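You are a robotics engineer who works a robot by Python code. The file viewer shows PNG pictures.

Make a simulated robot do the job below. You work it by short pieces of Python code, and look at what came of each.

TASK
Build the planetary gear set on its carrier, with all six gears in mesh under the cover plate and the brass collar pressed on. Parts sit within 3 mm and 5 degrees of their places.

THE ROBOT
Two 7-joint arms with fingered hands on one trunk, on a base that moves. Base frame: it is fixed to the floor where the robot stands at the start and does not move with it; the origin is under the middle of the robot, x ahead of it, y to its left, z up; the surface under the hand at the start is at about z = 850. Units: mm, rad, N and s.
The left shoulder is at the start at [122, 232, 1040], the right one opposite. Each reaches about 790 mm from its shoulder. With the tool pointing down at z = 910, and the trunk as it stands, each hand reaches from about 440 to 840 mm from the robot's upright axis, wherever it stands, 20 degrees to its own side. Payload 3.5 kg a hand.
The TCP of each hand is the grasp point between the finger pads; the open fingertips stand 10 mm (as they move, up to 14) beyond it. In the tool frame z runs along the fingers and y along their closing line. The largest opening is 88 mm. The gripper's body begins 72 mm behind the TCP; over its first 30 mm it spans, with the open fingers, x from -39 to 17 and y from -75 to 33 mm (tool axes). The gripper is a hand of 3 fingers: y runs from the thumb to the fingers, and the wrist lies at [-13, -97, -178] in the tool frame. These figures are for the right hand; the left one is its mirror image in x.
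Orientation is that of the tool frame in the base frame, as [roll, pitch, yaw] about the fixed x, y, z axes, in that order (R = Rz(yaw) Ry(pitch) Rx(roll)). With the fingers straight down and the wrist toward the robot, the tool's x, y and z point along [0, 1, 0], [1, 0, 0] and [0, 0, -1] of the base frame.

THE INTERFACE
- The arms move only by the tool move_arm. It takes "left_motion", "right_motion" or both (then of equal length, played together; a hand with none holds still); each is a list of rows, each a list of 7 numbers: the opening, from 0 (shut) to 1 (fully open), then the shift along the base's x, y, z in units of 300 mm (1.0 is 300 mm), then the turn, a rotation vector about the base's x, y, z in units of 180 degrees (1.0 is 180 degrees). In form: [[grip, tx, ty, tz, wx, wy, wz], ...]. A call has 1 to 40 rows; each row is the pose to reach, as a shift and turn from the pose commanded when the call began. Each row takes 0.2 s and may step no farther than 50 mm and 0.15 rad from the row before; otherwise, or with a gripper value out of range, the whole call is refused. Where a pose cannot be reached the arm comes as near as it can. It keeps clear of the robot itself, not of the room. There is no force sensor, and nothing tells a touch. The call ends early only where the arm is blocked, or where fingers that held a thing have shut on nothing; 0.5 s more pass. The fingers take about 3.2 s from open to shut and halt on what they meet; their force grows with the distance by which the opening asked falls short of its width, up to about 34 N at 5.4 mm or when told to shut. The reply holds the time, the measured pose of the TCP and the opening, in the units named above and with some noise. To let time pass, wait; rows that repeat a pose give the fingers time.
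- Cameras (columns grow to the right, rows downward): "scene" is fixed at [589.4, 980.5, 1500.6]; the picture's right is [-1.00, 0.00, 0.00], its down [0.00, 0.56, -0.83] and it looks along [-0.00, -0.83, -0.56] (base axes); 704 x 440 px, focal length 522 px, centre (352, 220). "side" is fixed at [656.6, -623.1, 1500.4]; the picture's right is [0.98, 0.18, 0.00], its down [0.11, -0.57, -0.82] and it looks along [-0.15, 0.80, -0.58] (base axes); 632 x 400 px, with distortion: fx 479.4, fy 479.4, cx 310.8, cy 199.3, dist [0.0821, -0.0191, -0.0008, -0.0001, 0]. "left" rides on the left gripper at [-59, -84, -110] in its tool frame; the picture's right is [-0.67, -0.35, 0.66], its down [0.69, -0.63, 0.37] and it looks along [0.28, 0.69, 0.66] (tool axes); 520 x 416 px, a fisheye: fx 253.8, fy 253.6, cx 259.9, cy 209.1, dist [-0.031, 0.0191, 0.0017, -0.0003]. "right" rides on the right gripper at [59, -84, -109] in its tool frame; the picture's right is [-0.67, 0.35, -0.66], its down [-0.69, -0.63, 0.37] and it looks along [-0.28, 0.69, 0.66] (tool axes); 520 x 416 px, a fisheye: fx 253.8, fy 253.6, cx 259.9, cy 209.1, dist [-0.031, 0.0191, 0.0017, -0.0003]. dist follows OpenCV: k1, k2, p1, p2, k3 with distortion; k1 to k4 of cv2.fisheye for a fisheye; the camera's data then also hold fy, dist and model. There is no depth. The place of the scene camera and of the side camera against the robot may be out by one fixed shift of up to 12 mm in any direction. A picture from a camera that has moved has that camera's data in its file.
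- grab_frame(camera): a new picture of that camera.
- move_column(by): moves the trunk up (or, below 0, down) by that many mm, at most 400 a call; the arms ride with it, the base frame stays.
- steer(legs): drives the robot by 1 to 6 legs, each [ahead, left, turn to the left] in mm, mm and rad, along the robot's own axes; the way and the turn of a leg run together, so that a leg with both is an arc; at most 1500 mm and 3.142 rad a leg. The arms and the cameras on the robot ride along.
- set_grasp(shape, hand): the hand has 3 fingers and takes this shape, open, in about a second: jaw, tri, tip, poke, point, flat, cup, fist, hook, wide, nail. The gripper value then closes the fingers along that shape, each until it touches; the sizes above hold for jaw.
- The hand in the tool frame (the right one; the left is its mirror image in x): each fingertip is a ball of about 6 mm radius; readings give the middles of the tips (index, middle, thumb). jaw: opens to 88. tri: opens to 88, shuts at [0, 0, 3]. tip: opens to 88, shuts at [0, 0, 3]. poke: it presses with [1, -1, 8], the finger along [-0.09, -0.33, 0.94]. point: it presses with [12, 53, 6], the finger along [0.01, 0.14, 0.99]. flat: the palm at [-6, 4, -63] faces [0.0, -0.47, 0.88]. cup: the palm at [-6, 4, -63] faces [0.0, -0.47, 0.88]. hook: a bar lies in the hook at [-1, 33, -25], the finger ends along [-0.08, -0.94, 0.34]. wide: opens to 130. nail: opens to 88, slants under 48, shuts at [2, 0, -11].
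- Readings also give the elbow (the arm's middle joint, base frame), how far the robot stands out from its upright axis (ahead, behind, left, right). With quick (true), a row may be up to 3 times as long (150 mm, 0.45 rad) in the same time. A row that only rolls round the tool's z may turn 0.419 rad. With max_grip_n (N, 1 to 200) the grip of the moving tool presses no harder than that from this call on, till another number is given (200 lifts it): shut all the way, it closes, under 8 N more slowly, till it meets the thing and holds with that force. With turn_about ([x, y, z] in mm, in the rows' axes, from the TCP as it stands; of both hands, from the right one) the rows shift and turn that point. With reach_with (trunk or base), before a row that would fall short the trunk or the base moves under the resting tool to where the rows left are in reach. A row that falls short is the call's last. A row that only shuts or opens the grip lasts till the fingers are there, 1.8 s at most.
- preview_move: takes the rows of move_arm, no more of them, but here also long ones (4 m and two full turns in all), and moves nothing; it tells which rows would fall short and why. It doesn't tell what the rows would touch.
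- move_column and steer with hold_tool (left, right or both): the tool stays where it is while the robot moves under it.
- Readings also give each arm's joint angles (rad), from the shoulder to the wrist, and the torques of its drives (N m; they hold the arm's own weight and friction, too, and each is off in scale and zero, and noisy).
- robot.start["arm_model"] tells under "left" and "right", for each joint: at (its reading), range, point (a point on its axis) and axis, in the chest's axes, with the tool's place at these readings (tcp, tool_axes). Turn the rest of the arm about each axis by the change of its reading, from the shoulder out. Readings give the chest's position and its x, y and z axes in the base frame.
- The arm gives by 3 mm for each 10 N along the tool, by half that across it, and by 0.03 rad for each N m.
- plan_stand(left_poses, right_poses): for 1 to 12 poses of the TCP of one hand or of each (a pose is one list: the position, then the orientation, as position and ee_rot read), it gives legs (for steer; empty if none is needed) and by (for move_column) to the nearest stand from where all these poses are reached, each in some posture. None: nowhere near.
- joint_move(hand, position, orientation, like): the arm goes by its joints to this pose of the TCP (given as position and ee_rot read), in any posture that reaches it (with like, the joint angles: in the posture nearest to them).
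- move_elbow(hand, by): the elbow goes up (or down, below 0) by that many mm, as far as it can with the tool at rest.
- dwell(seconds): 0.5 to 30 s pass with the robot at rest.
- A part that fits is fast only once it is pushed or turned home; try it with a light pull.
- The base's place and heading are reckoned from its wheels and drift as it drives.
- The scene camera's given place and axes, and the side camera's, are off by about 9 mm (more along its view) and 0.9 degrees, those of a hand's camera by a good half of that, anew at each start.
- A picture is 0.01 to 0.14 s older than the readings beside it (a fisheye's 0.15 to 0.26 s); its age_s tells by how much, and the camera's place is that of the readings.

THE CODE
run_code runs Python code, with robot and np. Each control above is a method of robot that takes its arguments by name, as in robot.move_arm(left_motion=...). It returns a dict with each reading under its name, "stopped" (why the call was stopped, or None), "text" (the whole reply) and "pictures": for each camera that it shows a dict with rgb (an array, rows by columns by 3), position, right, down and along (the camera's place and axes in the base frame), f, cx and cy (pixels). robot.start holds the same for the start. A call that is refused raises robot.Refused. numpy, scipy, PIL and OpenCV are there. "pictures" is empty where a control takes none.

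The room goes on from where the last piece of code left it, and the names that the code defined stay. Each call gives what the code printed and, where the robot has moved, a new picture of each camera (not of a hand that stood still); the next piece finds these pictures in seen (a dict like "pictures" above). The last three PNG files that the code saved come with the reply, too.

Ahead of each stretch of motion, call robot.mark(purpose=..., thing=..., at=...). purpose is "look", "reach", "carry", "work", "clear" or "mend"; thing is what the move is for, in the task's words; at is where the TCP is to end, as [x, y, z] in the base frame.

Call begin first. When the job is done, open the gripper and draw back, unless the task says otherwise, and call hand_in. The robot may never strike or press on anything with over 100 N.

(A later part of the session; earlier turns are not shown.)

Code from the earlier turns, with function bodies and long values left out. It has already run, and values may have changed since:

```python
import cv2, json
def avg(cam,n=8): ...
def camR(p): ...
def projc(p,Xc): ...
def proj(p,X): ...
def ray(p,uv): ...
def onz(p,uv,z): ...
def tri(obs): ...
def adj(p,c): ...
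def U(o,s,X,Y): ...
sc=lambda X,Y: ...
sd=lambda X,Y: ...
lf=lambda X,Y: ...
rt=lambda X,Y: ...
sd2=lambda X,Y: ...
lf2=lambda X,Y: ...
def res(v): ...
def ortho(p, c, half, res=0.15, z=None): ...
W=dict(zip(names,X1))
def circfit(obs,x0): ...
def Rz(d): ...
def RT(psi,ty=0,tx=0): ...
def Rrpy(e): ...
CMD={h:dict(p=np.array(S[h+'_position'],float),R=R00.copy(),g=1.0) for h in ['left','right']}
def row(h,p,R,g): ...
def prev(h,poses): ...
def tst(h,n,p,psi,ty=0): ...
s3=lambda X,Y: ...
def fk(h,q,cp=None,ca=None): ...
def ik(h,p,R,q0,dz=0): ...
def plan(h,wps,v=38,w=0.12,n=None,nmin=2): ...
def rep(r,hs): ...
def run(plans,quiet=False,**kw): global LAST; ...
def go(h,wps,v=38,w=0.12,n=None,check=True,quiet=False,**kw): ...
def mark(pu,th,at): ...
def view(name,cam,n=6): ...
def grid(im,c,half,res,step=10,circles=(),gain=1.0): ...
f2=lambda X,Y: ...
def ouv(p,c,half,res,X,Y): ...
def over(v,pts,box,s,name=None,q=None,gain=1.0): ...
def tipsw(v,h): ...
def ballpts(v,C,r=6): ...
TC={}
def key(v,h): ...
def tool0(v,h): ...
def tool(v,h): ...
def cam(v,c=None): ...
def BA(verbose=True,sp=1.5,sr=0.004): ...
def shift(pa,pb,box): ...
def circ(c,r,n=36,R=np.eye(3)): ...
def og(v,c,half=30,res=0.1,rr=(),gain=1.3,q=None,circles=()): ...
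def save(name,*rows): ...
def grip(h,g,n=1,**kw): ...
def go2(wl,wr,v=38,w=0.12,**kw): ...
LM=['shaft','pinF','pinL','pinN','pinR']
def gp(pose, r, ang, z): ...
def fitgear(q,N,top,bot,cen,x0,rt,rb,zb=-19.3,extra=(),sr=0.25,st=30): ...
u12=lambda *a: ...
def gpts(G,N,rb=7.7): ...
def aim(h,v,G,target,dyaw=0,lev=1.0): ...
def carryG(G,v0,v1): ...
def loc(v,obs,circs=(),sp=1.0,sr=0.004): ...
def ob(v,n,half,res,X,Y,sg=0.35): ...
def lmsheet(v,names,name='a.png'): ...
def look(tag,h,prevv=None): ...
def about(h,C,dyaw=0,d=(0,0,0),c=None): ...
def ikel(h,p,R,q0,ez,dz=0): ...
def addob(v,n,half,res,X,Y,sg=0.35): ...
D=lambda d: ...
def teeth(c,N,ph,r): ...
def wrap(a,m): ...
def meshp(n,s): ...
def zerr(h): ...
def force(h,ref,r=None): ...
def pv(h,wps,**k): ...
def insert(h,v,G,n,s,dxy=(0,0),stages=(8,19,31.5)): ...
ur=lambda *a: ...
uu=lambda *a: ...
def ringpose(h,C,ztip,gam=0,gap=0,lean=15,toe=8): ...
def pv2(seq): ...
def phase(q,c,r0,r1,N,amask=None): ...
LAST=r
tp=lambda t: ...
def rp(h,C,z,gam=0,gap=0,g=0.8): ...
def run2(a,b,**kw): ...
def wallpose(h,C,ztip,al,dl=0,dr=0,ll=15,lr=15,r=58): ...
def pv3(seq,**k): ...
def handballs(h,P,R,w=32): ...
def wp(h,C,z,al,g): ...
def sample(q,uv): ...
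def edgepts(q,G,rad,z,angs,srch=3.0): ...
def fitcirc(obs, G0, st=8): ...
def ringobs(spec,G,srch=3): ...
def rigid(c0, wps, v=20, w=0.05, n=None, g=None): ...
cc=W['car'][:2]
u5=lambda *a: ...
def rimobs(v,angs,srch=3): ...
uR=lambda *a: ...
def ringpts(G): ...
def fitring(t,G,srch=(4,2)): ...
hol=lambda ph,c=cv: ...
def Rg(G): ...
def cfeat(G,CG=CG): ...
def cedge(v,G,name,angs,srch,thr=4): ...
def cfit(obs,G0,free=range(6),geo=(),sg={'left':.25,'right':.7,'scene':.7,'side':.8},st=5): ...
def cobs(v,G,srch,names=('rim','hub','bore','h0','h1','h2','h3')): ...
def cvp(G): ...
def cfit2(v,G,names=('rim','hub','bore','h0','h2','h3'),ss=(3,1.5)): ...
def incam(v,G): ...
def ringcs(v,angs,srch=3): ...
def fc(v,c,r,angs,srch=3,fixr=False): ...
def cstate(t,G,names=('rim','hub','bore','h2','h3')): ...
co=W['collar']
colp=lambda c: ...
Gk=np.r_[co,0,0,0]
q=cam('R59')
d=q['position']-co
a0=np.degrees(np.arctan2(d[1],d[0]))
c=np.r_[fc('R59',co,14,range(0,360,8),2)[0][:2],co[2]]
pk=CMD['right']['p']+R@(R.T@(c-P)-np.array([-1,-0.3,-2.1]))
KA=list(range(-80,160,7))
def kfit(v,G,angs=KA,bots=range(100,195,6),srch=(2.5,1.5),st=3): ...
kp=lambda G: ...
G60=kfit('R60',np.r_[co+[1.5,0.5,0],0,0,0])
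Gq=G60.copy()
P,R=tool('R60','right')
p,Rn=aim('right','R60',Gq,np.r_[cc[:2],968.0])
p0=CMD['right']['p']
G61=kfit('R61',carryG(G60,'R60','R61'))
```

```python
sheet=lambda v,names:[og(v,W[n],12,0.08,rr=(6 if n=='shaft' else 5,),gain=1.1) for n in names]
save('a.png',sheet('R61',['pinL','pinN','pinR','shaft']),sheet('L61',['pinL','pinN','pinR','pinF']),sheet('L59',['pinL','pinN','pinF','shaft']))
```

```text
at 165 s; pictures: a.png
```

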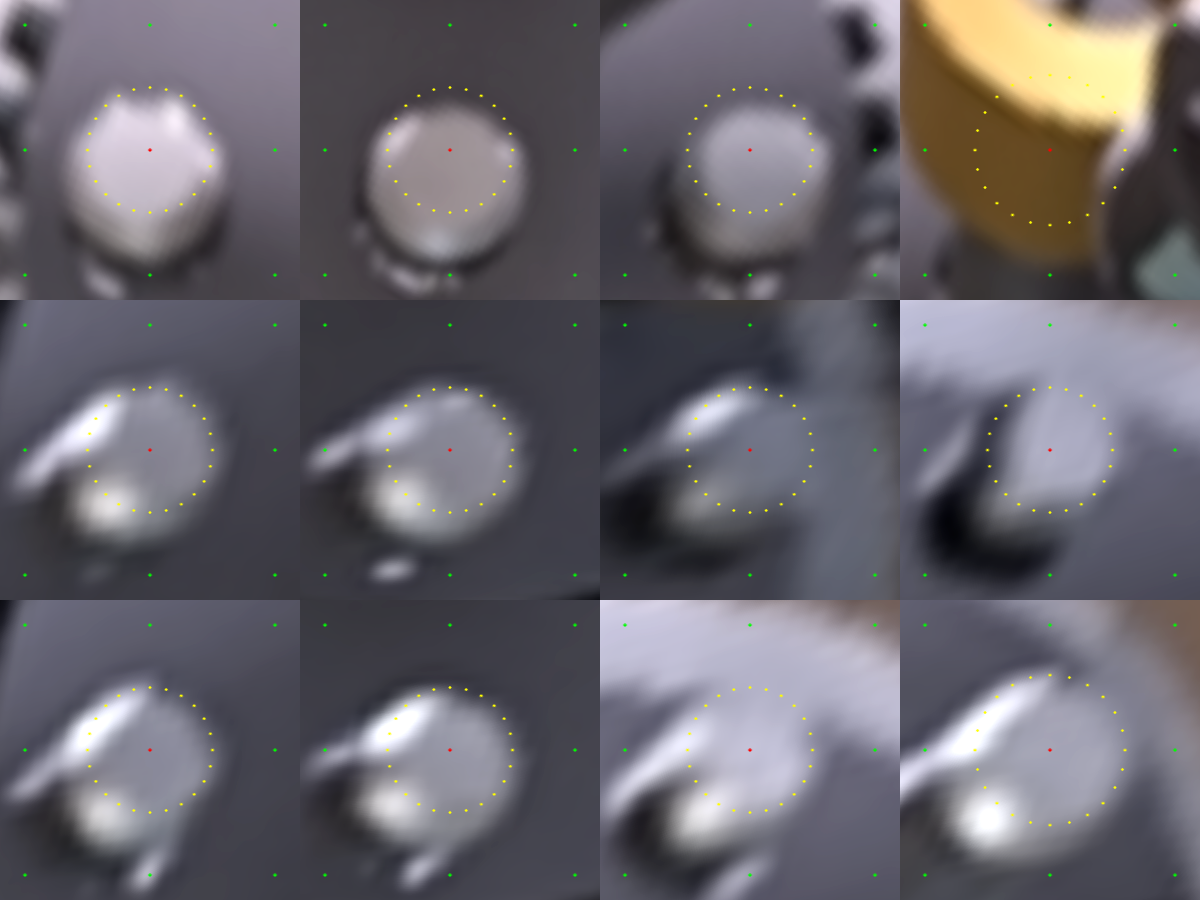

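```python
def covcs(v,rim,hub,srch=2):
    out=[]
    for rad,z,angs in((47.8,922.5,rim),(15.9,936.5,hub)):
        G=np.r_[cc[:2],z,0,0,0];out+=[(G[:3],rad,u,.8) for u in edgepts(cam(v),G,rad,0,angs,srch)]
    return out
oR=[ob('R61','pinL',12,.08,148,161),ob('R61','pinN',12,.08,148,168),ob('R61','pinR',12,.08,157,162)]
oL=[ob('L61','pinL',12,.08,158,152),ob('L61','pinN',12,.08,156,152),ob('L61','pinR',12,.08,162,150,.6),ob('L61','pinF',12,.08,160,145)]
loc('R61',oR,sp=1.5);loc('L61',oL,sp=1.5)
def kfit3(t,G,ss=(3,1.5,1.2),st=3,bot=True):
    R_,L_,S_='R%d'%t,'L%d'%t,'sd%d'%t
    spec=[(R_,14.1,0,KA,.3),(L_,14.2,0,list(range(40,180,8))+list(range(-120,-10,8)),.4),(S_,14.2,0,list(range(60,170,10))+list(range(230,340,10)),.7)]
    if bot: spec+=[(R_,13.8,-11.9,range(100,195,6),.3),(L_,13.8,-11.9,range(60,190,8),.4),(S_,13.8,-11.9,range(220,340,10),.8)]
    for s_ in ss: G=fitcirc(ringobs(spec,G,s_),G,st)
    return G
def kshow(t,G,name='a.png'):
    ims=[]
    for v,hw,s in(('R%d'%t,40,6),('L%d'%t,30,8),('sd%d'%t,20,12)):
        u=proj(cam(v),G[:3]-[0,0,8]).round().astype(int);ims.append(over(v,kp(G)+circ(np.r_[cc[:2],936.5],15.9,18),(u[0]-hw,u[1]-hw,u[0]+hw,u[1]+hw),s,gain=1.15))
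    save(name,ims)
G61=kfit3(61,np.r_[464.8,95.6,967.5,1,0,0]);kshow(61,G61)
P,R=tool('R61','right');print(R.T@(G61[:3]-P))
G_=kfit('R61',G61)
```

```text
loc R61 [ 1.8  -0.1  -1.11  0.04  0.02  0.1 ] cost 1.8 sd [0.37 0.21 0.58]
loc L61 [ 0.34  0.23 -0.25  0.04  0.05 -0.  ] cost 0.4 sd [0.71 0.76 0.87]
circ [465.83  95.62 966.38   1.54  -0.35] n 128 med 0.87 sd [0.13 0.1  0.1  0.4  0.46]
circ [465.94  95.66 966.34   1.34  -0.16] n 118 med 0.74 sd [0.13 0.11 0.1  0.34 0.43]
circ [465.97  95.61 966.31   1.3   -0.17] n 113 med 0.73 sd [0.13 0.1  0.1  0.36 0.42]
[-1.59 -1.99 -1.22]
circ [463.15  95.6  969.06   2.09   0.13] n 48 med 0.38 sd [0.63 0.11 0.64 0.7  0.67]
circ [462.87  95.58 969.29   1.9    0.37] n 47 med 0.46 sd [0.63 0.11 0.65 0.73 0.69]
collar in tool [-0.3  -4.82 -4.19] in cam (array([  3.9,  27.6, 142.3]), array([ 38.37, -19.44, -37.85]))
at 165 s; pictures: a.png
```

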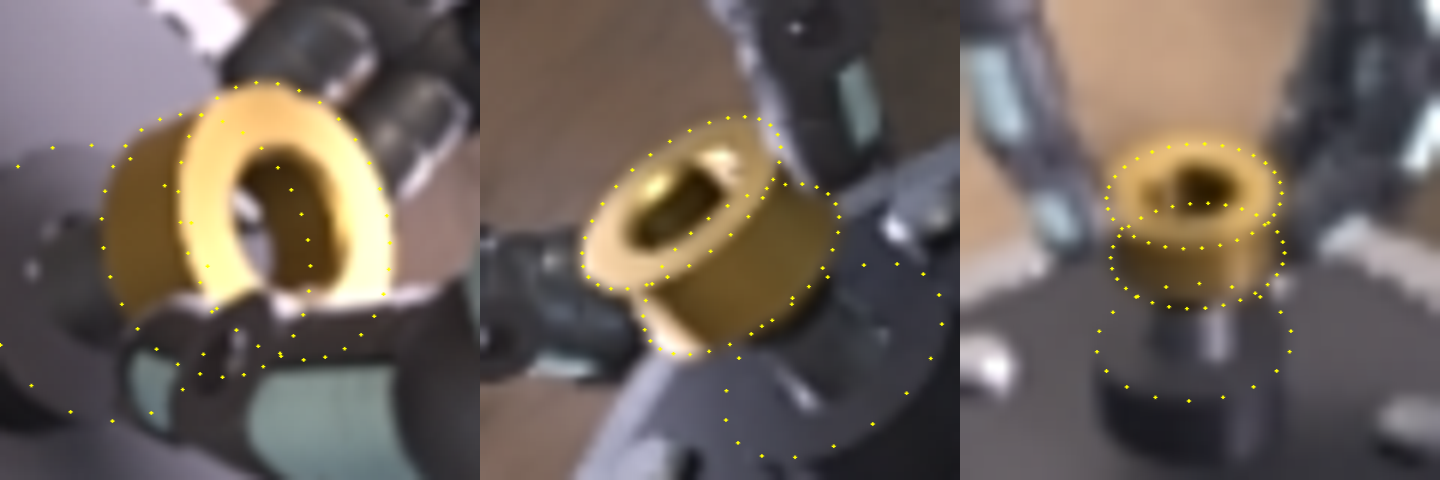

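```python
p,Rn=aim('right','R61',G61,np.r_[cc[:2]+[0.1,0],960.8],lev=0.9);print(p-CMD['right']['p'])
ref61=LAST
go('right',[(p,Rn,None)],v=4)
def klook(t):
    look(t,'right','R%d'%(t-1));view('L%d'%t,'left');TC[key('L%d'%t,'left')]=TC[key('L%d'%(t-1),'left')].copy()
def relloc(v,v0,names,hub=False):
    # follow the landmarks from view v0 by matching top views
    o=[]
    for n in names:
        a=ortho(cam(v0),W[n],7.5,0.1).astype(np.float32);b=ortho(cam(v),W[n],12.5,0.1).astype(np.float32)
        m=cv2.matchTemplate(b,a,cv2.TM_CCOEFF_NORMED);_,mx,_,l=cv2.minMaxLoc(m)
        print(n,round(mx,2),(l[0]-50)/10,(l[1]-50)/10,end='; ')
        if mx>.75: o.append(ob(v,n,12.5,.1,l[0]+75,l[1]+75))
    loc(v,o,sp=1.5)
klook(62);print('F',force('right',ref61))
relloc('R62','R61',['pinL','pinN','pinR']);relloc('L62','L61',['pinL','pinN','pinR','pinF'])
G62=kfit3(62,np.r_[cc[:2],960.8,0,0,0]);kshow(62,G62);print(carryG(G61,'R61','R62'))
```

```text
[-1.22  0.63 -5.56]
right pos [464.8, 97.9, 960.4] err [ 0.64 -2.31  0.7 ] roterr [ 0.16  0.23 -0.07] w 20.2
   tips [[4.9, 16.4, 3.0], [-9.0, 16.1, 3.8], [-1.2, -17.8, 3.0]] elbow [391.7, -237.4, 1175.5]
   q [2.285, 0.62, -1.433, 1.888, -2.224, 1.517, -2.159] tau [12.43, 4.35, 5.35, -2.27, -0.18, -0.35, -0.14]
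t 165.7 stopped None chest [64.1, 2.5, 1029.7] [1.0, -0.3, 0.002]
F [-0.62 -0.14  0.73]
pinL 0.94 1.1 -0.6; pinN 0.93 1.1 -1.4; pinR 0.95 0.6 -1.3; loc R62 [-0.07  0.91  0.03  0.09 -0.03 -0.15] cost 0.9 sd [0.37 0.2  0.55]
pinL 0.99 -0.2 0.0; pinN 0.99 -0.2 0.0; pinR 0.8 -0.5 0.1; pinF 0.95 0.0 -0.7; loc L62 [ 0.38 -0.11 -0.47  0.    0.06 -0.01] cost 0.9 sd [0.7  0.73 0.86]
circ [463.66  96.59 961.64  -0.13   0.22] n 122 med 0.83 sd [0.14 0.09 0.1  0.46 0.41]
circ [463.64  96.55 961.67   0.09  -0.18] n 121 med 0.54 sd [0.12 0.09 0.08 0.37 0.4 ]
circ [463.6   96.54 961.7   -0.13  -0.1 ] n 115 med 0.51 sd [0.12 0.09 0.08 0.38 0.42]
[464.4   96.71 960.89   0.22  -0.07  -0.24]
at 166 s; pictures: scene, right, side, a.png
```

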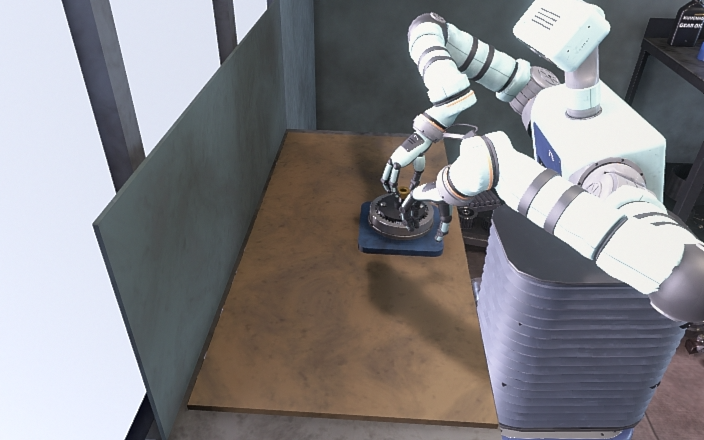

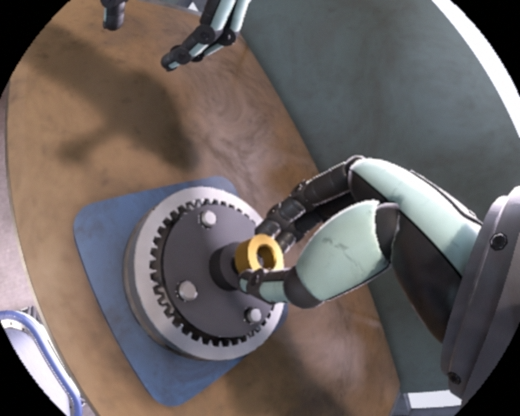

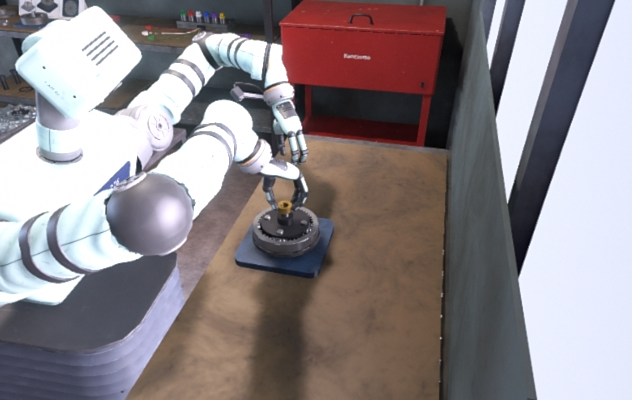

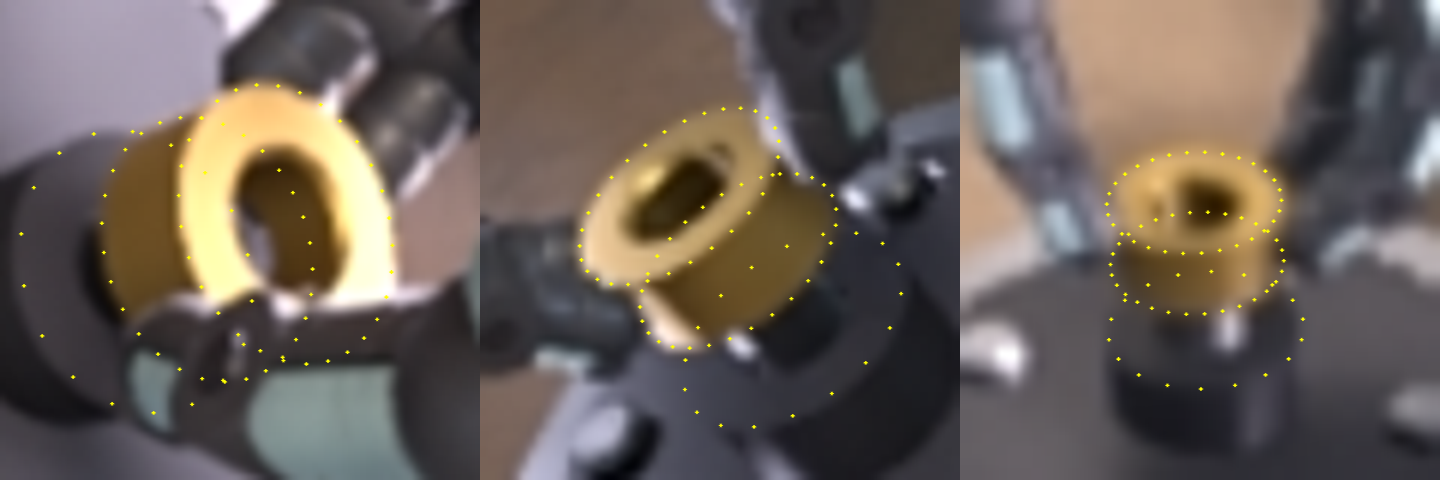

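```python
ref62=LAST;p=CMD['right']['p']+[0.5,-0.25,0]
go('right',[(p+[0,0,-1],None,None),(p+[0,0,-8],None,None)],v=2.5)
klook(63);print('F',force('right',ref62))
relloc('R63','R62',['pinL','pinN','pinR']);relloc('L63','L61',['pinL','pinN','pinF'])
G0=carryG(G62,'R62','R63');print(G0)
G63=kfit3(63,G0);kshow(63,G63)
```

```text
right pos [463.5, 97.5, 952.1] err [-1.16 -2.46  0.4 ] roterr [ 0.24  0.08 -0.01] w 20.9
   tips [[4.9, 16.4, 3.0], [-9.4, 16.5, 3.7], [-0.2, -18.7, 2.1]] elbow [394.0, -235.0, 1173.6]
   q [2.276, 0.616, -1.442, 1.902, -2.241, 1.511, -2.138] tau [11.92, 2.63, 5.43, -1.0, 0.43, -0.25, -0.08]
t 167.2 stopped None chest [63.8, 1.5, 1028.4] [1.0, -0.3, 0.002]
F [ 3.28 -0.41  1.47]
pinL 0.99 -1.3 0.2; pinN 0.97 -1.2 0.5; pinR 0.97 -1.2 0.6; loc R63 [ 0.52 -0.24 -0.19 -0.04 -0.   -0.02] cost 0.2 sd [0.36 0.18 0.52]
pinL 0.98 0.0 -1.1; pinN 0.98 0.1 -1.1; pinF 0.88 0.2 -1.7; loc L63 [-0.44 -0.41 -0.71  0.05  0.06 -0.07] cost 0.6 sd [0.71 0.77 0.88]
[463.7   96.37 954.23  -0.18  -0.23   0.14]
circ [463.89  96.8  954.63  -2.17  -1.76] n 117 med 0.76 sd [0.14 0.09 0.12 0.55 0.59]
circ [463.88  96.77 954.63  -2.2   -1.93] n 118 med 0.68 sd [0.13 0.08 0.1  0.54 0.57]
circ [463.89  96.76 954.62  -2.07  -1.76] n 109 med 0.63 sd [0.13 0.09 0.12 0.59 0.55]
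at 167 s; pictures: scene, right, side, a.png
```

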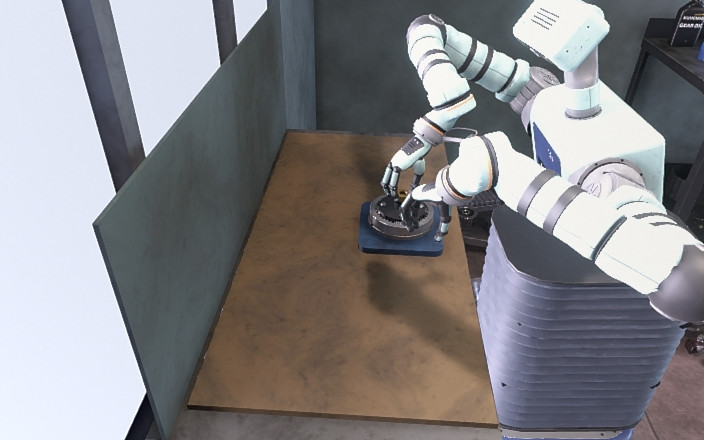

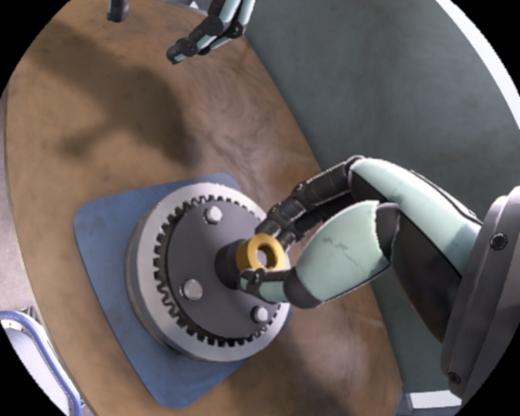

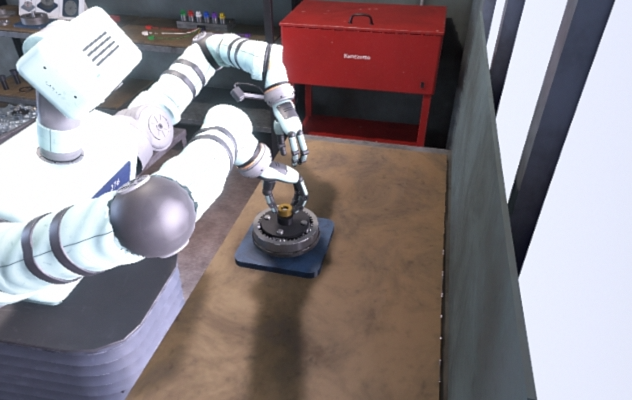

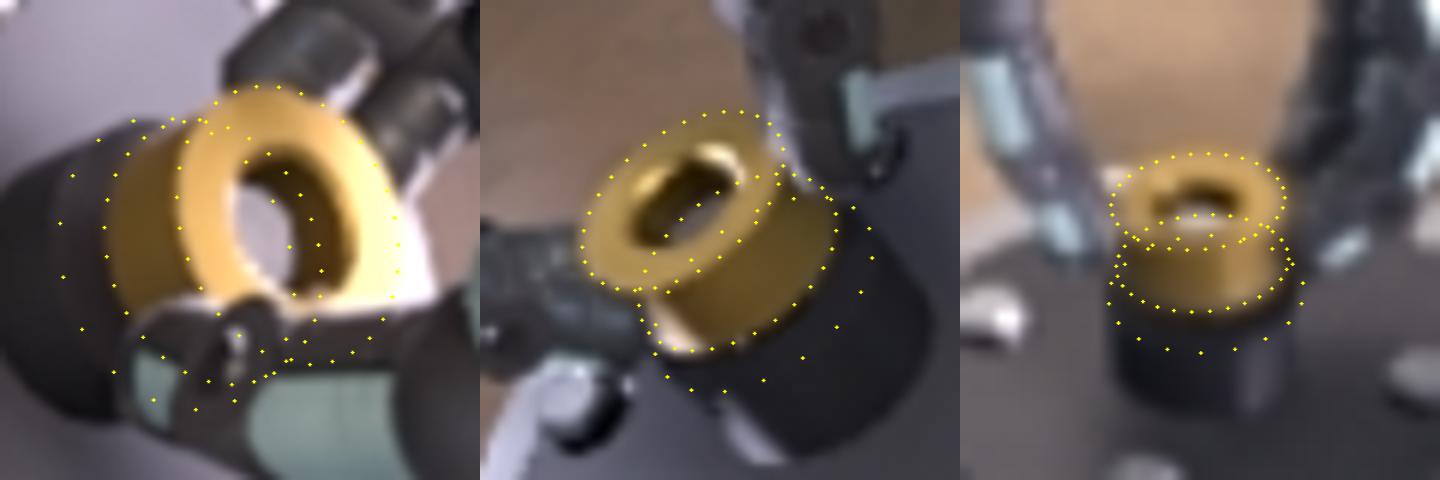

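```python
p=CMD['right']['p']+[0.9,-0.5,0]
mark('work','brass collar',np.r_[cc[:2],946])
go('right',[(p+[0,0,-1.5],None,None),(p+[0,0,-10],None,None)],v=2.5)
klook(64);print('F',force('right',ref62))
relloc('R64','R63',['pinL','pinN','pinR']);relloc('L64','L61',['pinL','pinN','pinF'])
G0=carryG(G63,'R63','R64');print(G0)
G64=kfit3(64,G0);kshow(64,G64)
```

```text
right pos [464.1, 98.3, 945.7] err [-1.46 -1.16  4.  ] roterr [ 0.23 -0.05  0.05] w 21.2
   tips [[4.9, 16.4, 3.0], [-9.2, 15.1, 2.9], [-0.2, -18.7, 2.1]] elbow [396.7, -235.3, 1170.8]
   q [2.262, 0.614, -1.45, 1.906, -2.258, 1.499, -2.126] tau [9.12, 2.91, 2.46, -0.46, 0.9, 0.2, -0.24]
t 168.5 stopped None chest [62.4, 1.1, 1029.0] [1.0, -0.3, 0.002]
F [1.59 1.25 8.32]
pinL 0.98 0.3 -0.3; pinN 0.98 0.1 -0.1; pinR 0.95 0.3 0.0; loc R64 [ 0.39  0.01 -0.19 -0.03  0.02  0.11] cost 0.3 sd [0.35 0.17 0.48]
pinL 0.97 0.7 1.0; pinN 0.98 0.4 0.9; pinF 0.59 -1.3 5.0; loc L64 [-0.04  0.62 -0.29  0.02  0.01  0.01] cost 0.1 sd [0.76 0.84 0.92]
[464.55  96.52 947.88  -2.    -1.97   0.21]
circ [464.31  96.51 948.82   0.41  -0.72] n 122 med 0.6 sd [0.12 0.09 0.09 0.44 0.46]
circ [464.31  96.55 948.87   0.35  -0.6 ] n 125 med 0.63 sd [0.12 0.09 0.09 0.41 0.49]
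circ [464.27  96.54 948.9    0.43  -0.35] n 120 med 0.55 sd [0.12 0.08 0.09 0.41 0.45]
at 169 s; pictures: scene, right, side, a.png
```

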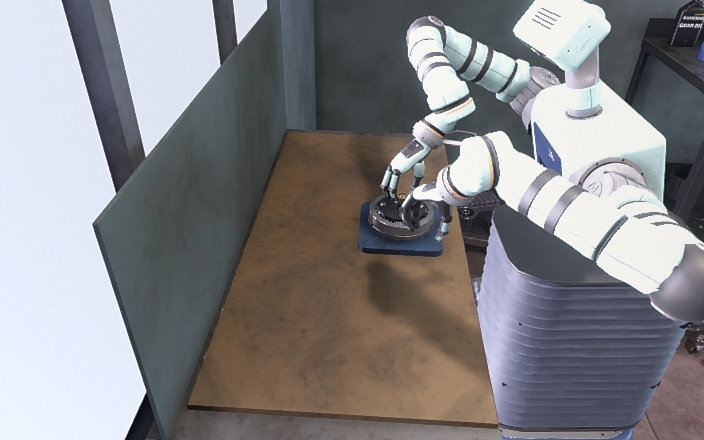

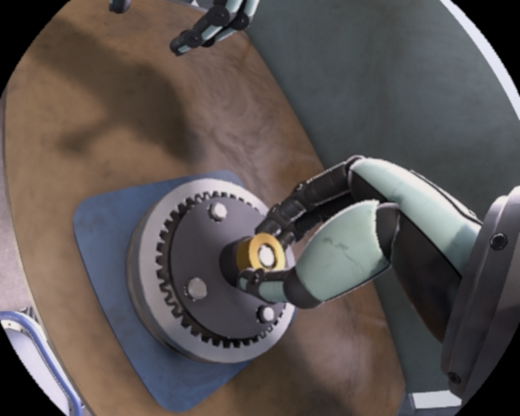

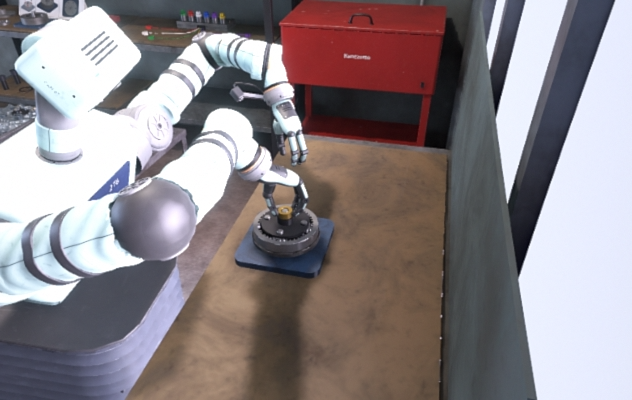

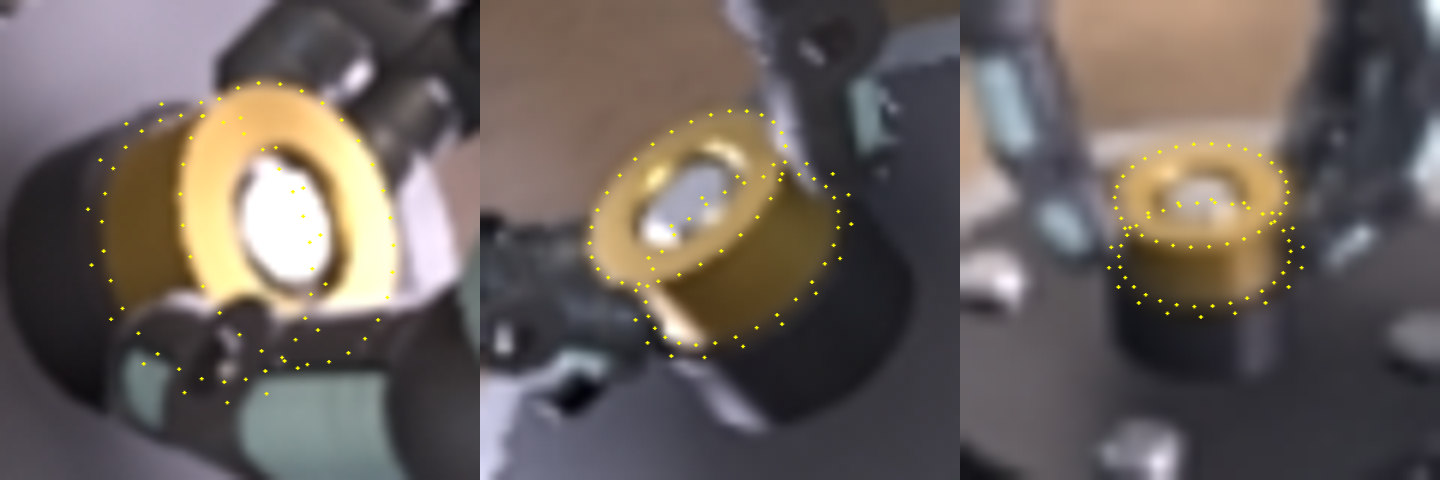

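```python
p=CMD['right']['p'].copy();R_=CMD['right']['R'];pseat=p+[0,0,3.8]
run({'right':[(p+[0,0,-z],R_,0.0) for z in (0,0.3,1,3,5,7,8.5,9,9)]},max_grip_n=24)
klook(65);print('F',force('right',ref62))
relloc('R65','R64',['pinL','pinN','pinR']);relloc('L65','L61',['pinL','pinN','pinF'])
G65=kfit3(65,G64);kshow(65,G65);print(tipsw('R65','right'))
```

```text
right pos [463.6, 100.3, 944.7] err [-1.96  0.84 12.  ] roterr [ 0.48 -0.44  0.17] w 20.0
   tips [[3.8, 14.9, 3.1], [-11.2, 14.6, 1.7], [0.6, -16.9, 2.0]] elbow [395.3, -235.0, 1167.9]
   q [2.257, 0.607, -1.456, 1.904, -2.271, 1.494, -2.117] tau [3.62, -1.51, -2.24, 2.1, 2.38, 0.82, -0.26]
t 170.4 stopped None chest [60.9, 1.8, 1028.4] [1.0, -0.3, 0.002]
F [ 2.88  0.16 23.71]
pinL 0.99 -0.6 1.5; pinN 0.97 -0.6 1.1; pinR 0.96 -0.6 1.2; loc R65 [ 1.39 -0.6   0.13  0.04 -0.03  0.01] cost 0.8 sd [0.35 0.16 0.47]
pinL 0.96 0.1 -0.1; pinN 0.95 0.2 -0.5; pinF 0.47 -2.3 2.6; loc L65 [-0.29  0.79 -0.17  0.04 -0.01 -0.04] cost 0.4 sd [0.76 0.84 0.92]
circ [464.03  96.42 948.94   0.33  -0.72] n 123 med 0.87 sd [0.18 0.1  0.12 0.53 0.6 ]
circ [463.9   96.48 949.07   0.66  -0.72] n 121 med 0.75 sd [0.14 0.09 0.11 0.5  0.46]
circ [463.93  96.52 949.05   0.81  -0.58] n 117 med 0.71 sd [0.13 0.09 0.1  0.44 0.45]
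[[476.88 109.44 941.69]
 [482.98  95.76 943.28]
 [449.45  93.03 942.82]]
at 170 s; pictures: scene, side, a.png
```

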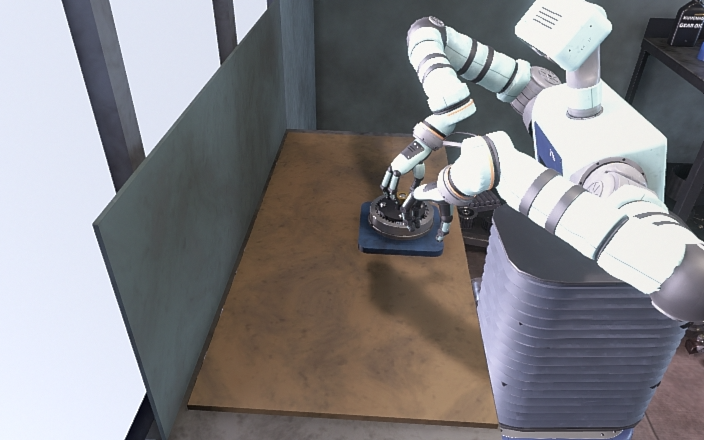

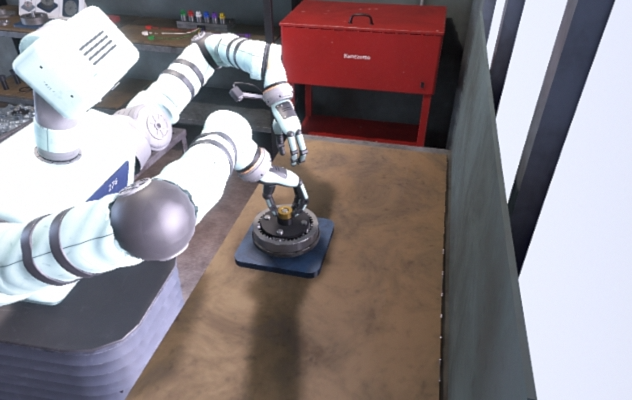

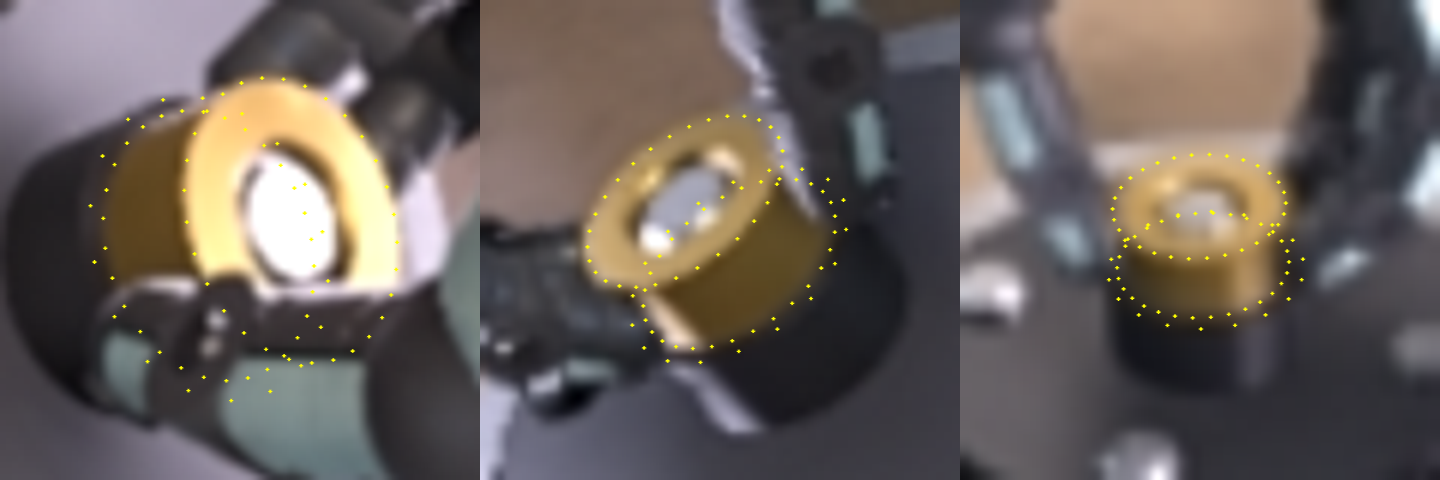

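```python
p=CMD['right']['p'].copy()
run({'right':[(p+[0,0,-z],R_,0.0) for z in (2,4.5,6.5,7)]})
klook(66);print('F',force('right',ref62))
relloc('R66','R65',['pinL','pinN','pinR']);relloc('L66','L61',['pinL','pinN','pinF'])
G66=kfit3(66,G65);kshow(66,G66);print(tipsw('R66','right'))
```

```text
right pos [463.5, 99.3, 942.4] err [-2.06 -0.16 16.7 ] roterr [ 0.83 -0.79  0.  ] w 21.1
   tips [[3.8, 15.2, 2.4], [-9.9, 14.6, 1.2], [0.2, -17.7, 1.8]] elbow [398.1, -233.5, 1168.0]
   q [2.251, 0.606, -1.459, 1.904, -2.281, 1.487, -2.107] tau [-2.69, -4.85, -7.15, 4.46, 3.95, 1.52, -0.41]
t 171.3 stopped None chest [59.6, 1.5, 1029.1] [1.0, -0.3, 0.002]
F [ 3.97  0.31 38.79]
pinL 0.98 0.3 -2.3; pinN 0.98 0.3 -1.5; pinR 0.99 0.8 -2.0; loc R66 [ 0.24 -0.27 -0.81 -0.01  0.08  0.11] cost 1.1 sd [0.35 0.16 0.47]
pinL 0.96 -1.3 3.0; pinN 0.96 -1.9 2.4; pinF 0.27 -5.0 -2.6; loc L66 [ 1.1   0.73  1.13 -0.04 -0.03  0.05] cost 1.0 sd [0.76 0.85 0.92]
circ [463.93  96.59 949.1    1.01  -1.23] n 117 med 0.74 sd [0.14 0.09 0.1  0.49 0.5 ]
circ [463.97  96.62 949.11   0.95  -1.02] n 122 med 0.7 sd [0.12 0.09 0.1  0.44 0.51]
circ [463.99  96.64 949.11   0.9   -0.71] n 122 med 0.69 sd [0.12 0.09 0.09 0.4  0.47]
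[[475.91 108.9  939.24]
 [481.17  96.25 940.57]
 [447.64  91.69 939.67]]
at 171 s; pictures: scene, side, a.png
```

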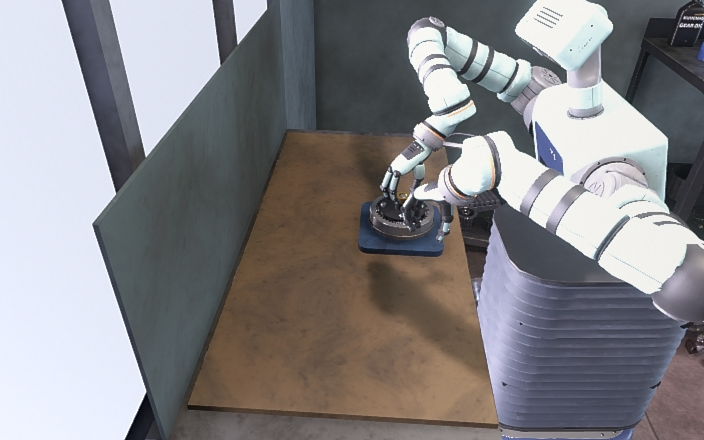

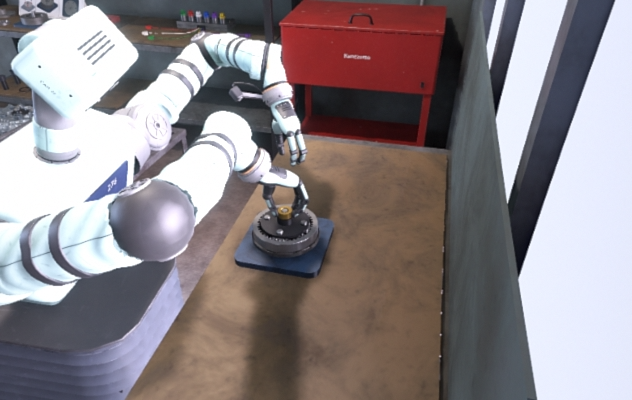

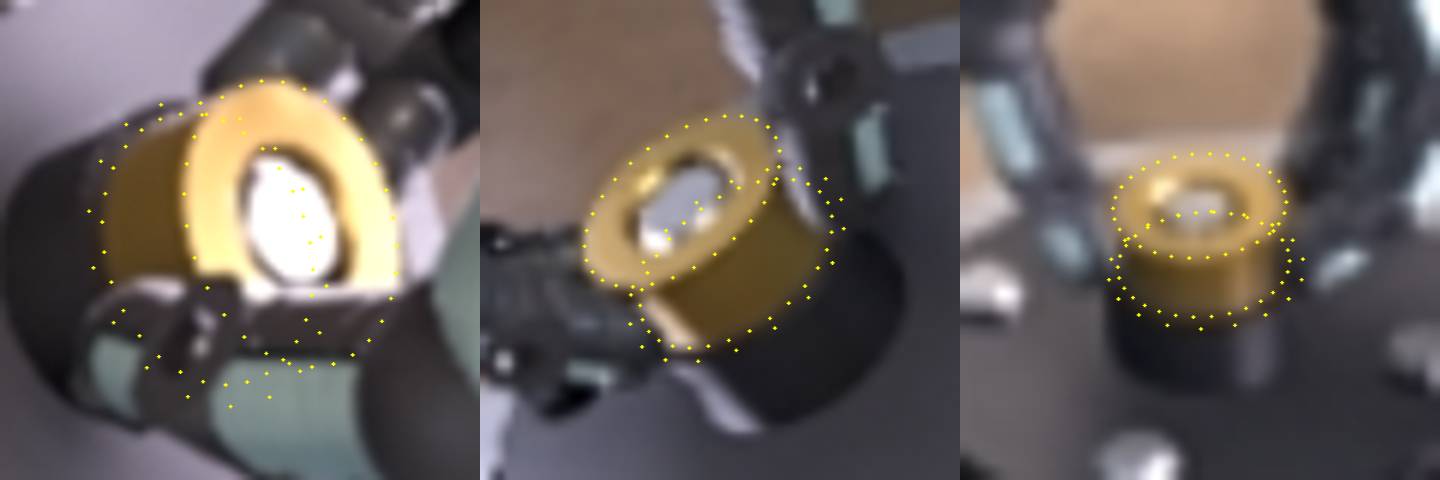

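```python
p=CMD['right']['p'].copy();print(p)
mark('work','brass collar',np.r_[cc[:2],948])
run({'right':[(np.r_[p[:2],z],R_,0.0) for z in (930,937,942,945,946.7,947.8)]})
klook(67);print('F',force('right',ref62))
relloc('R67','R65',['pinL','pinN','pinR']);relloc('L67','L61',['pinL','pinN','pinF'])
G67=kfit3(67,G66);kshow(67,G67);print(tipsw('R67','right'))
```

```text
[465.56  99.46 925.7 ]
right pos [464.2, 98.4, 946.5] err [-1.36 -1.06 -1.3 ] roterr [0.01 0.03 0.16] w 18.2
   tips [[3.4, 15.2, 2.6], [-11.0, 14.8, 2.5], [2.5, -17.8, 2.9]] elbow [393.7, -238.6, 1170.9]
   q [2.271, 0.613, -1.454, 1.906, -2.25, 1.499, -2.128] tau [15.16, 7.54, 6.97, -2.63, -0.47, 0.07, -0.13]
t 172.7 stopped None chest [64.8, 2.6, 1028.4] [1.0, -0.3, 0.002]
F [ 1.32  4.86 -8.09]
pinL 0.99 -0.5 -0.1; pinN 0.89 -0.2 0.1; pinR 0.99 0.2 -0.2; loc R67 [ 0.76 -0.63 -1.62  0.02  0.    0.04] cost 1.0 sd [0.35 0.17 0.48]
pinL 0.99 1.7 -1.9; pinN 0.98 2.1 -1.5; pinF 0.6 -0.8 -1.6; loc L67 [ 0.57  0.88 -0.38  0.04 -0.01  0.04] cost 0.3 sd [0.75 0.84 0.92]
circ [464.09  96.67 948.92   0.48  -0.73] n 119 med 0.68 sd [0.15 0.09 0.12 0.56 0.48]
circ [464.01  96.71 948.98   0.74  -0.55] n 122 med 0.56 sd [0.12 0.08 0.1  0.49 0.42]
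circ [464.    96.72 948.98   0.93  -0.61] n 119 med 0.5 sd [0.12 0.08 0.1  0.44 0.44]
[[477.25 107.26 942.05]
 [483.02  94.07 942.39]
 [447.78  92.39 942.14]]
at 173 s; pictures: scene, right, side, a.png
```

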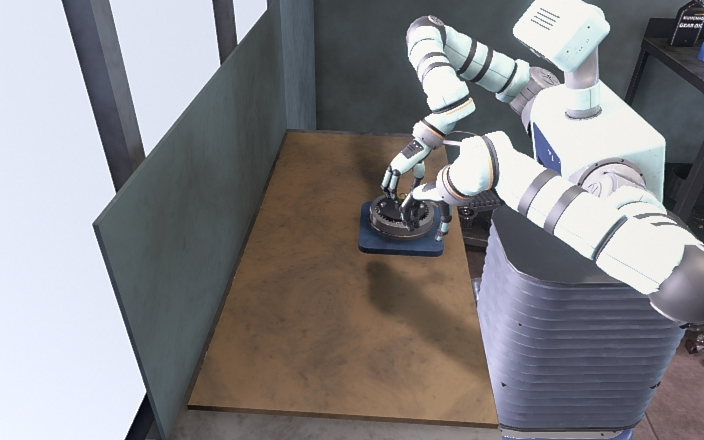

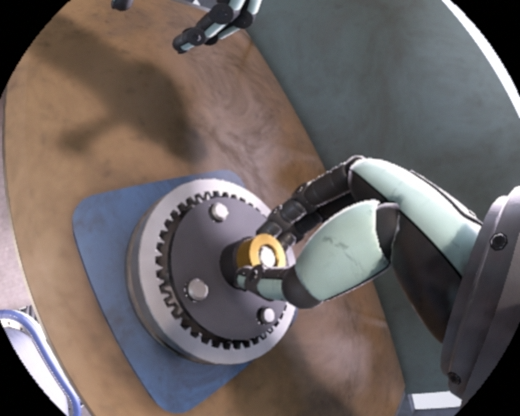

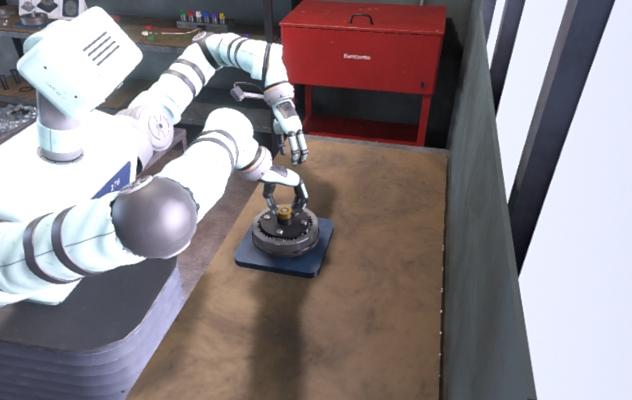

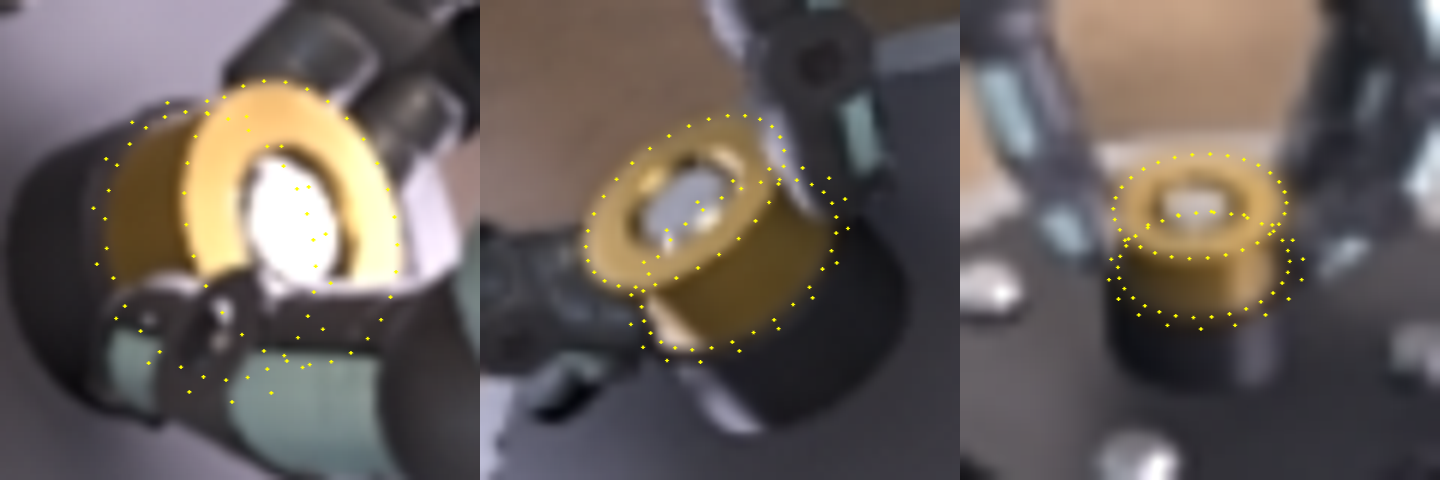

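```python
p=CMD['right']['p'].copy()
run({'right':[(p+np.array([0.3,1.4,1.0])*s,R_,0.0) for s in (.5,1,1)]},max_grip_n=14)
klook(68);print('F',force('right',ref62))
relloc('R68','R67',['pinL','pinN','pinR']);relloc('L68','L61',['pinL','pinN','pinF'])
G68=kfit3(68,G67);kshow(68,G68);print(tipsw('R68','right'))
```

```text
right pos [465.8, 99.8, 947.1] err [-0.06 -1.06 -1.7 ] roterr [-0.07 -0.07 -0.01] w 17.8
   tips [[4.9, 14.5, 3.5], [-11.0, 14.8, 2.5], [1.8, -18.8, 3.2]] elbow [392.6, -234.8, 1172.8]
   q [2.274, 0.607, -1.454, 1.901, -2.248, 1.501, -2.128] tau [16.17, 6.68, 8.85, -3.2, -1.06, -1.01, -0.02]
t 173.8 stopped None chest [64.5, 1.8, 1029.0] [1.0, -0.4, 0.002]
F [ 0.37 -1.24 -9.82]
pinL 0.98 0.9 1.6; pinN 0.92 0.5 1.4; pinR 0.99 0.2 1.6; loc R68 [ 1.41  0.13 -0.4   0.    0.03  0.04] cost 0.7 sd [0.35 0.17 0.49]
pinL 0.98 -0.8 1.2; pinN 0.97 -1.0 1.2; pinF 0.49 -5.0 -5.0; loc L68 [ 1.26  0.53  0.09 -0.   -0.02  0.08] cost 0.5 sd [0.75 0.84 0.92]
circ [463.98  96.61 949.05   0.43  -0.85] n 120 med 0.69 sd [0.14 0.09 0.11 0.5  0.49]
circ [463.84  96.64 949.2    0.79  -0.86] n 123 med 0.58 sd [0.14 0.09 0.09 0.4  0.5 ]
circ [463.9   96.66 949.2    0.56  -0.71] n 118 med 0.65 sd [0.14 0.09 0.09 0.4  0.49]
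[[478.27 110.43 942.95]
 [485.27  96.17 944.25]
 [449.41  93.54 943.68]]
at 174 s; pictures: scene, side, a.png
```

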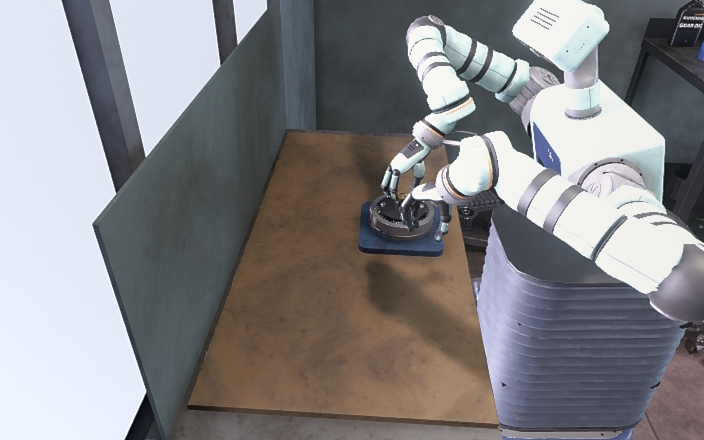

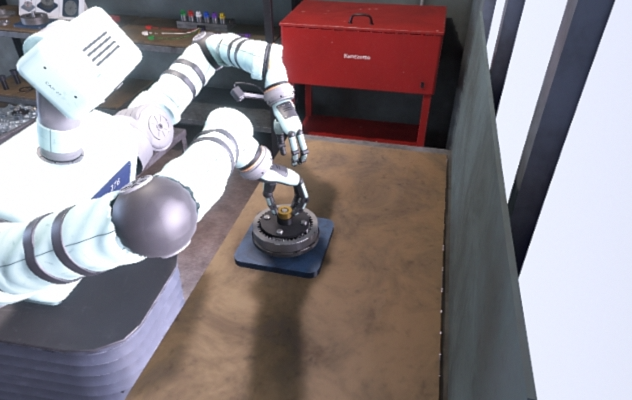

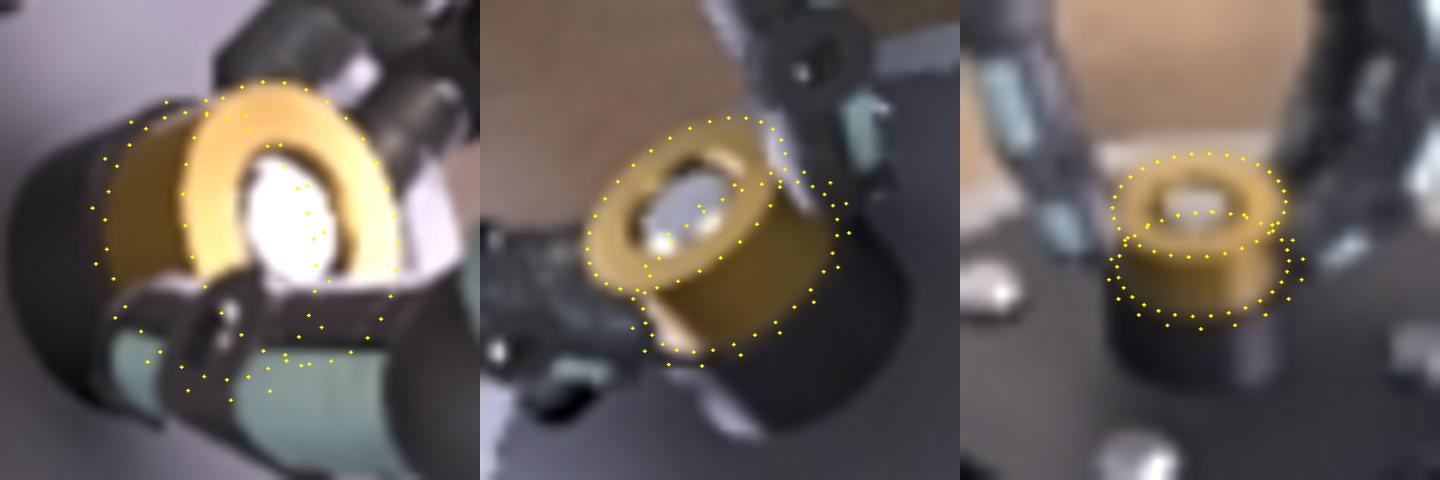

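```python
p=CMD['right']['p'].copy()
mark('clear','brass collar',[440,-90,1010])
run({'right':[(p+[0,0,-3],R_,0.0)]+[(p+[0,0,-3.5],R_,0.55)]*4+[(p+[0,0,z],R_,0.55) for z in (0,8,20,32)]})
go2([((425,310,1005),None,0.6)],[((458,45,1002),None,0.6),((440,-90,1010),RT(30),0.6)])
look(69,'right');view('L69','left')
save('a.png',sheet('R69',['pinL','pinN','pinR','pinF']),sheet('L69',['pinL','pinN','pinR','pinF']))
Gk=np.r_[cc[:2],948.7,0,0,0];Gs=np.r_[cc[:2],936.6,0,0,-3.4]
allp=circ(Gk[:3],14,18)+circ(np.r_[cc[:2],922.6],47.9,36)+circ(np.r_[cc[:2],916.2],64.7,45)
save('b.png',[over('sd69',allp,(245,190,325,262),8,gain=1.2),over('sc69',allp,(362,170,442,242),8,gain=1.2)])
```

```text
right pos [463.8, 100.3, 982.5] err [-2.06 -0.56  1.7 ] roterr [-0.05  0.01  0.16] w 48.6
   tips [[5.9, 29.1, 2.4], [-8.1, 29.5, 3.4], [-0.2, -31.3, 3.4]] elbow [386.5, -236.2, 1191.7]
   q [2.33, 0.628, -1.419, 1.855, -2.166, 1.529, -2.204] tau [12.69, 4.5, 5.25, -2.42, -0.14, -0.3, -0.15]
t 177.0 stopped None chest [63.1, 1.1, 1028.5] [1.0, -0.3, 0.002]
left pos [422.0, 310.1, 1006.0] err [-3.   0.1  1. ] roterr [-0.1  -0.11  0.21] w 53.0
   tips [[-4.0, 32.0, 3.7], [9.6, 32.2, 3.9], [0.1, -33.1, 2.3]] elbow [159.6, 537.2, 1045.2]
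   q [0.349, 1.62, 0.565, 2.119, 2.47, -1.682, 0.482] tau [6.08, 6.84, 2.85, -2.05, 0.07, 0.27, 0.09]
right pos [437.3, -94.0, 1010.1] err [-2.7 -4.   0.1] roterr [ 0.07 -0.   -0.08] w 52.8
   tips [[5.6, 31.9, 2.1], [-9.1, 32.4, 3.0], [0.7, -32.6, 2.1]] elbow [301.8, -433.2, 1175.5]
   q [2.224, 1.353, -1.304, 2.318, -1.948, 1.426, -2.505] tau [9.21, 0.59, 4.3, -2.52, -0.02, -0.3, -0.16]
t 178.8 stopped None chest [63.6, 0.2, 1029.2] [1.0, -0.3, 0.002]
at 179 s; pictures: scene, right, left, side, a.png, b.png
```

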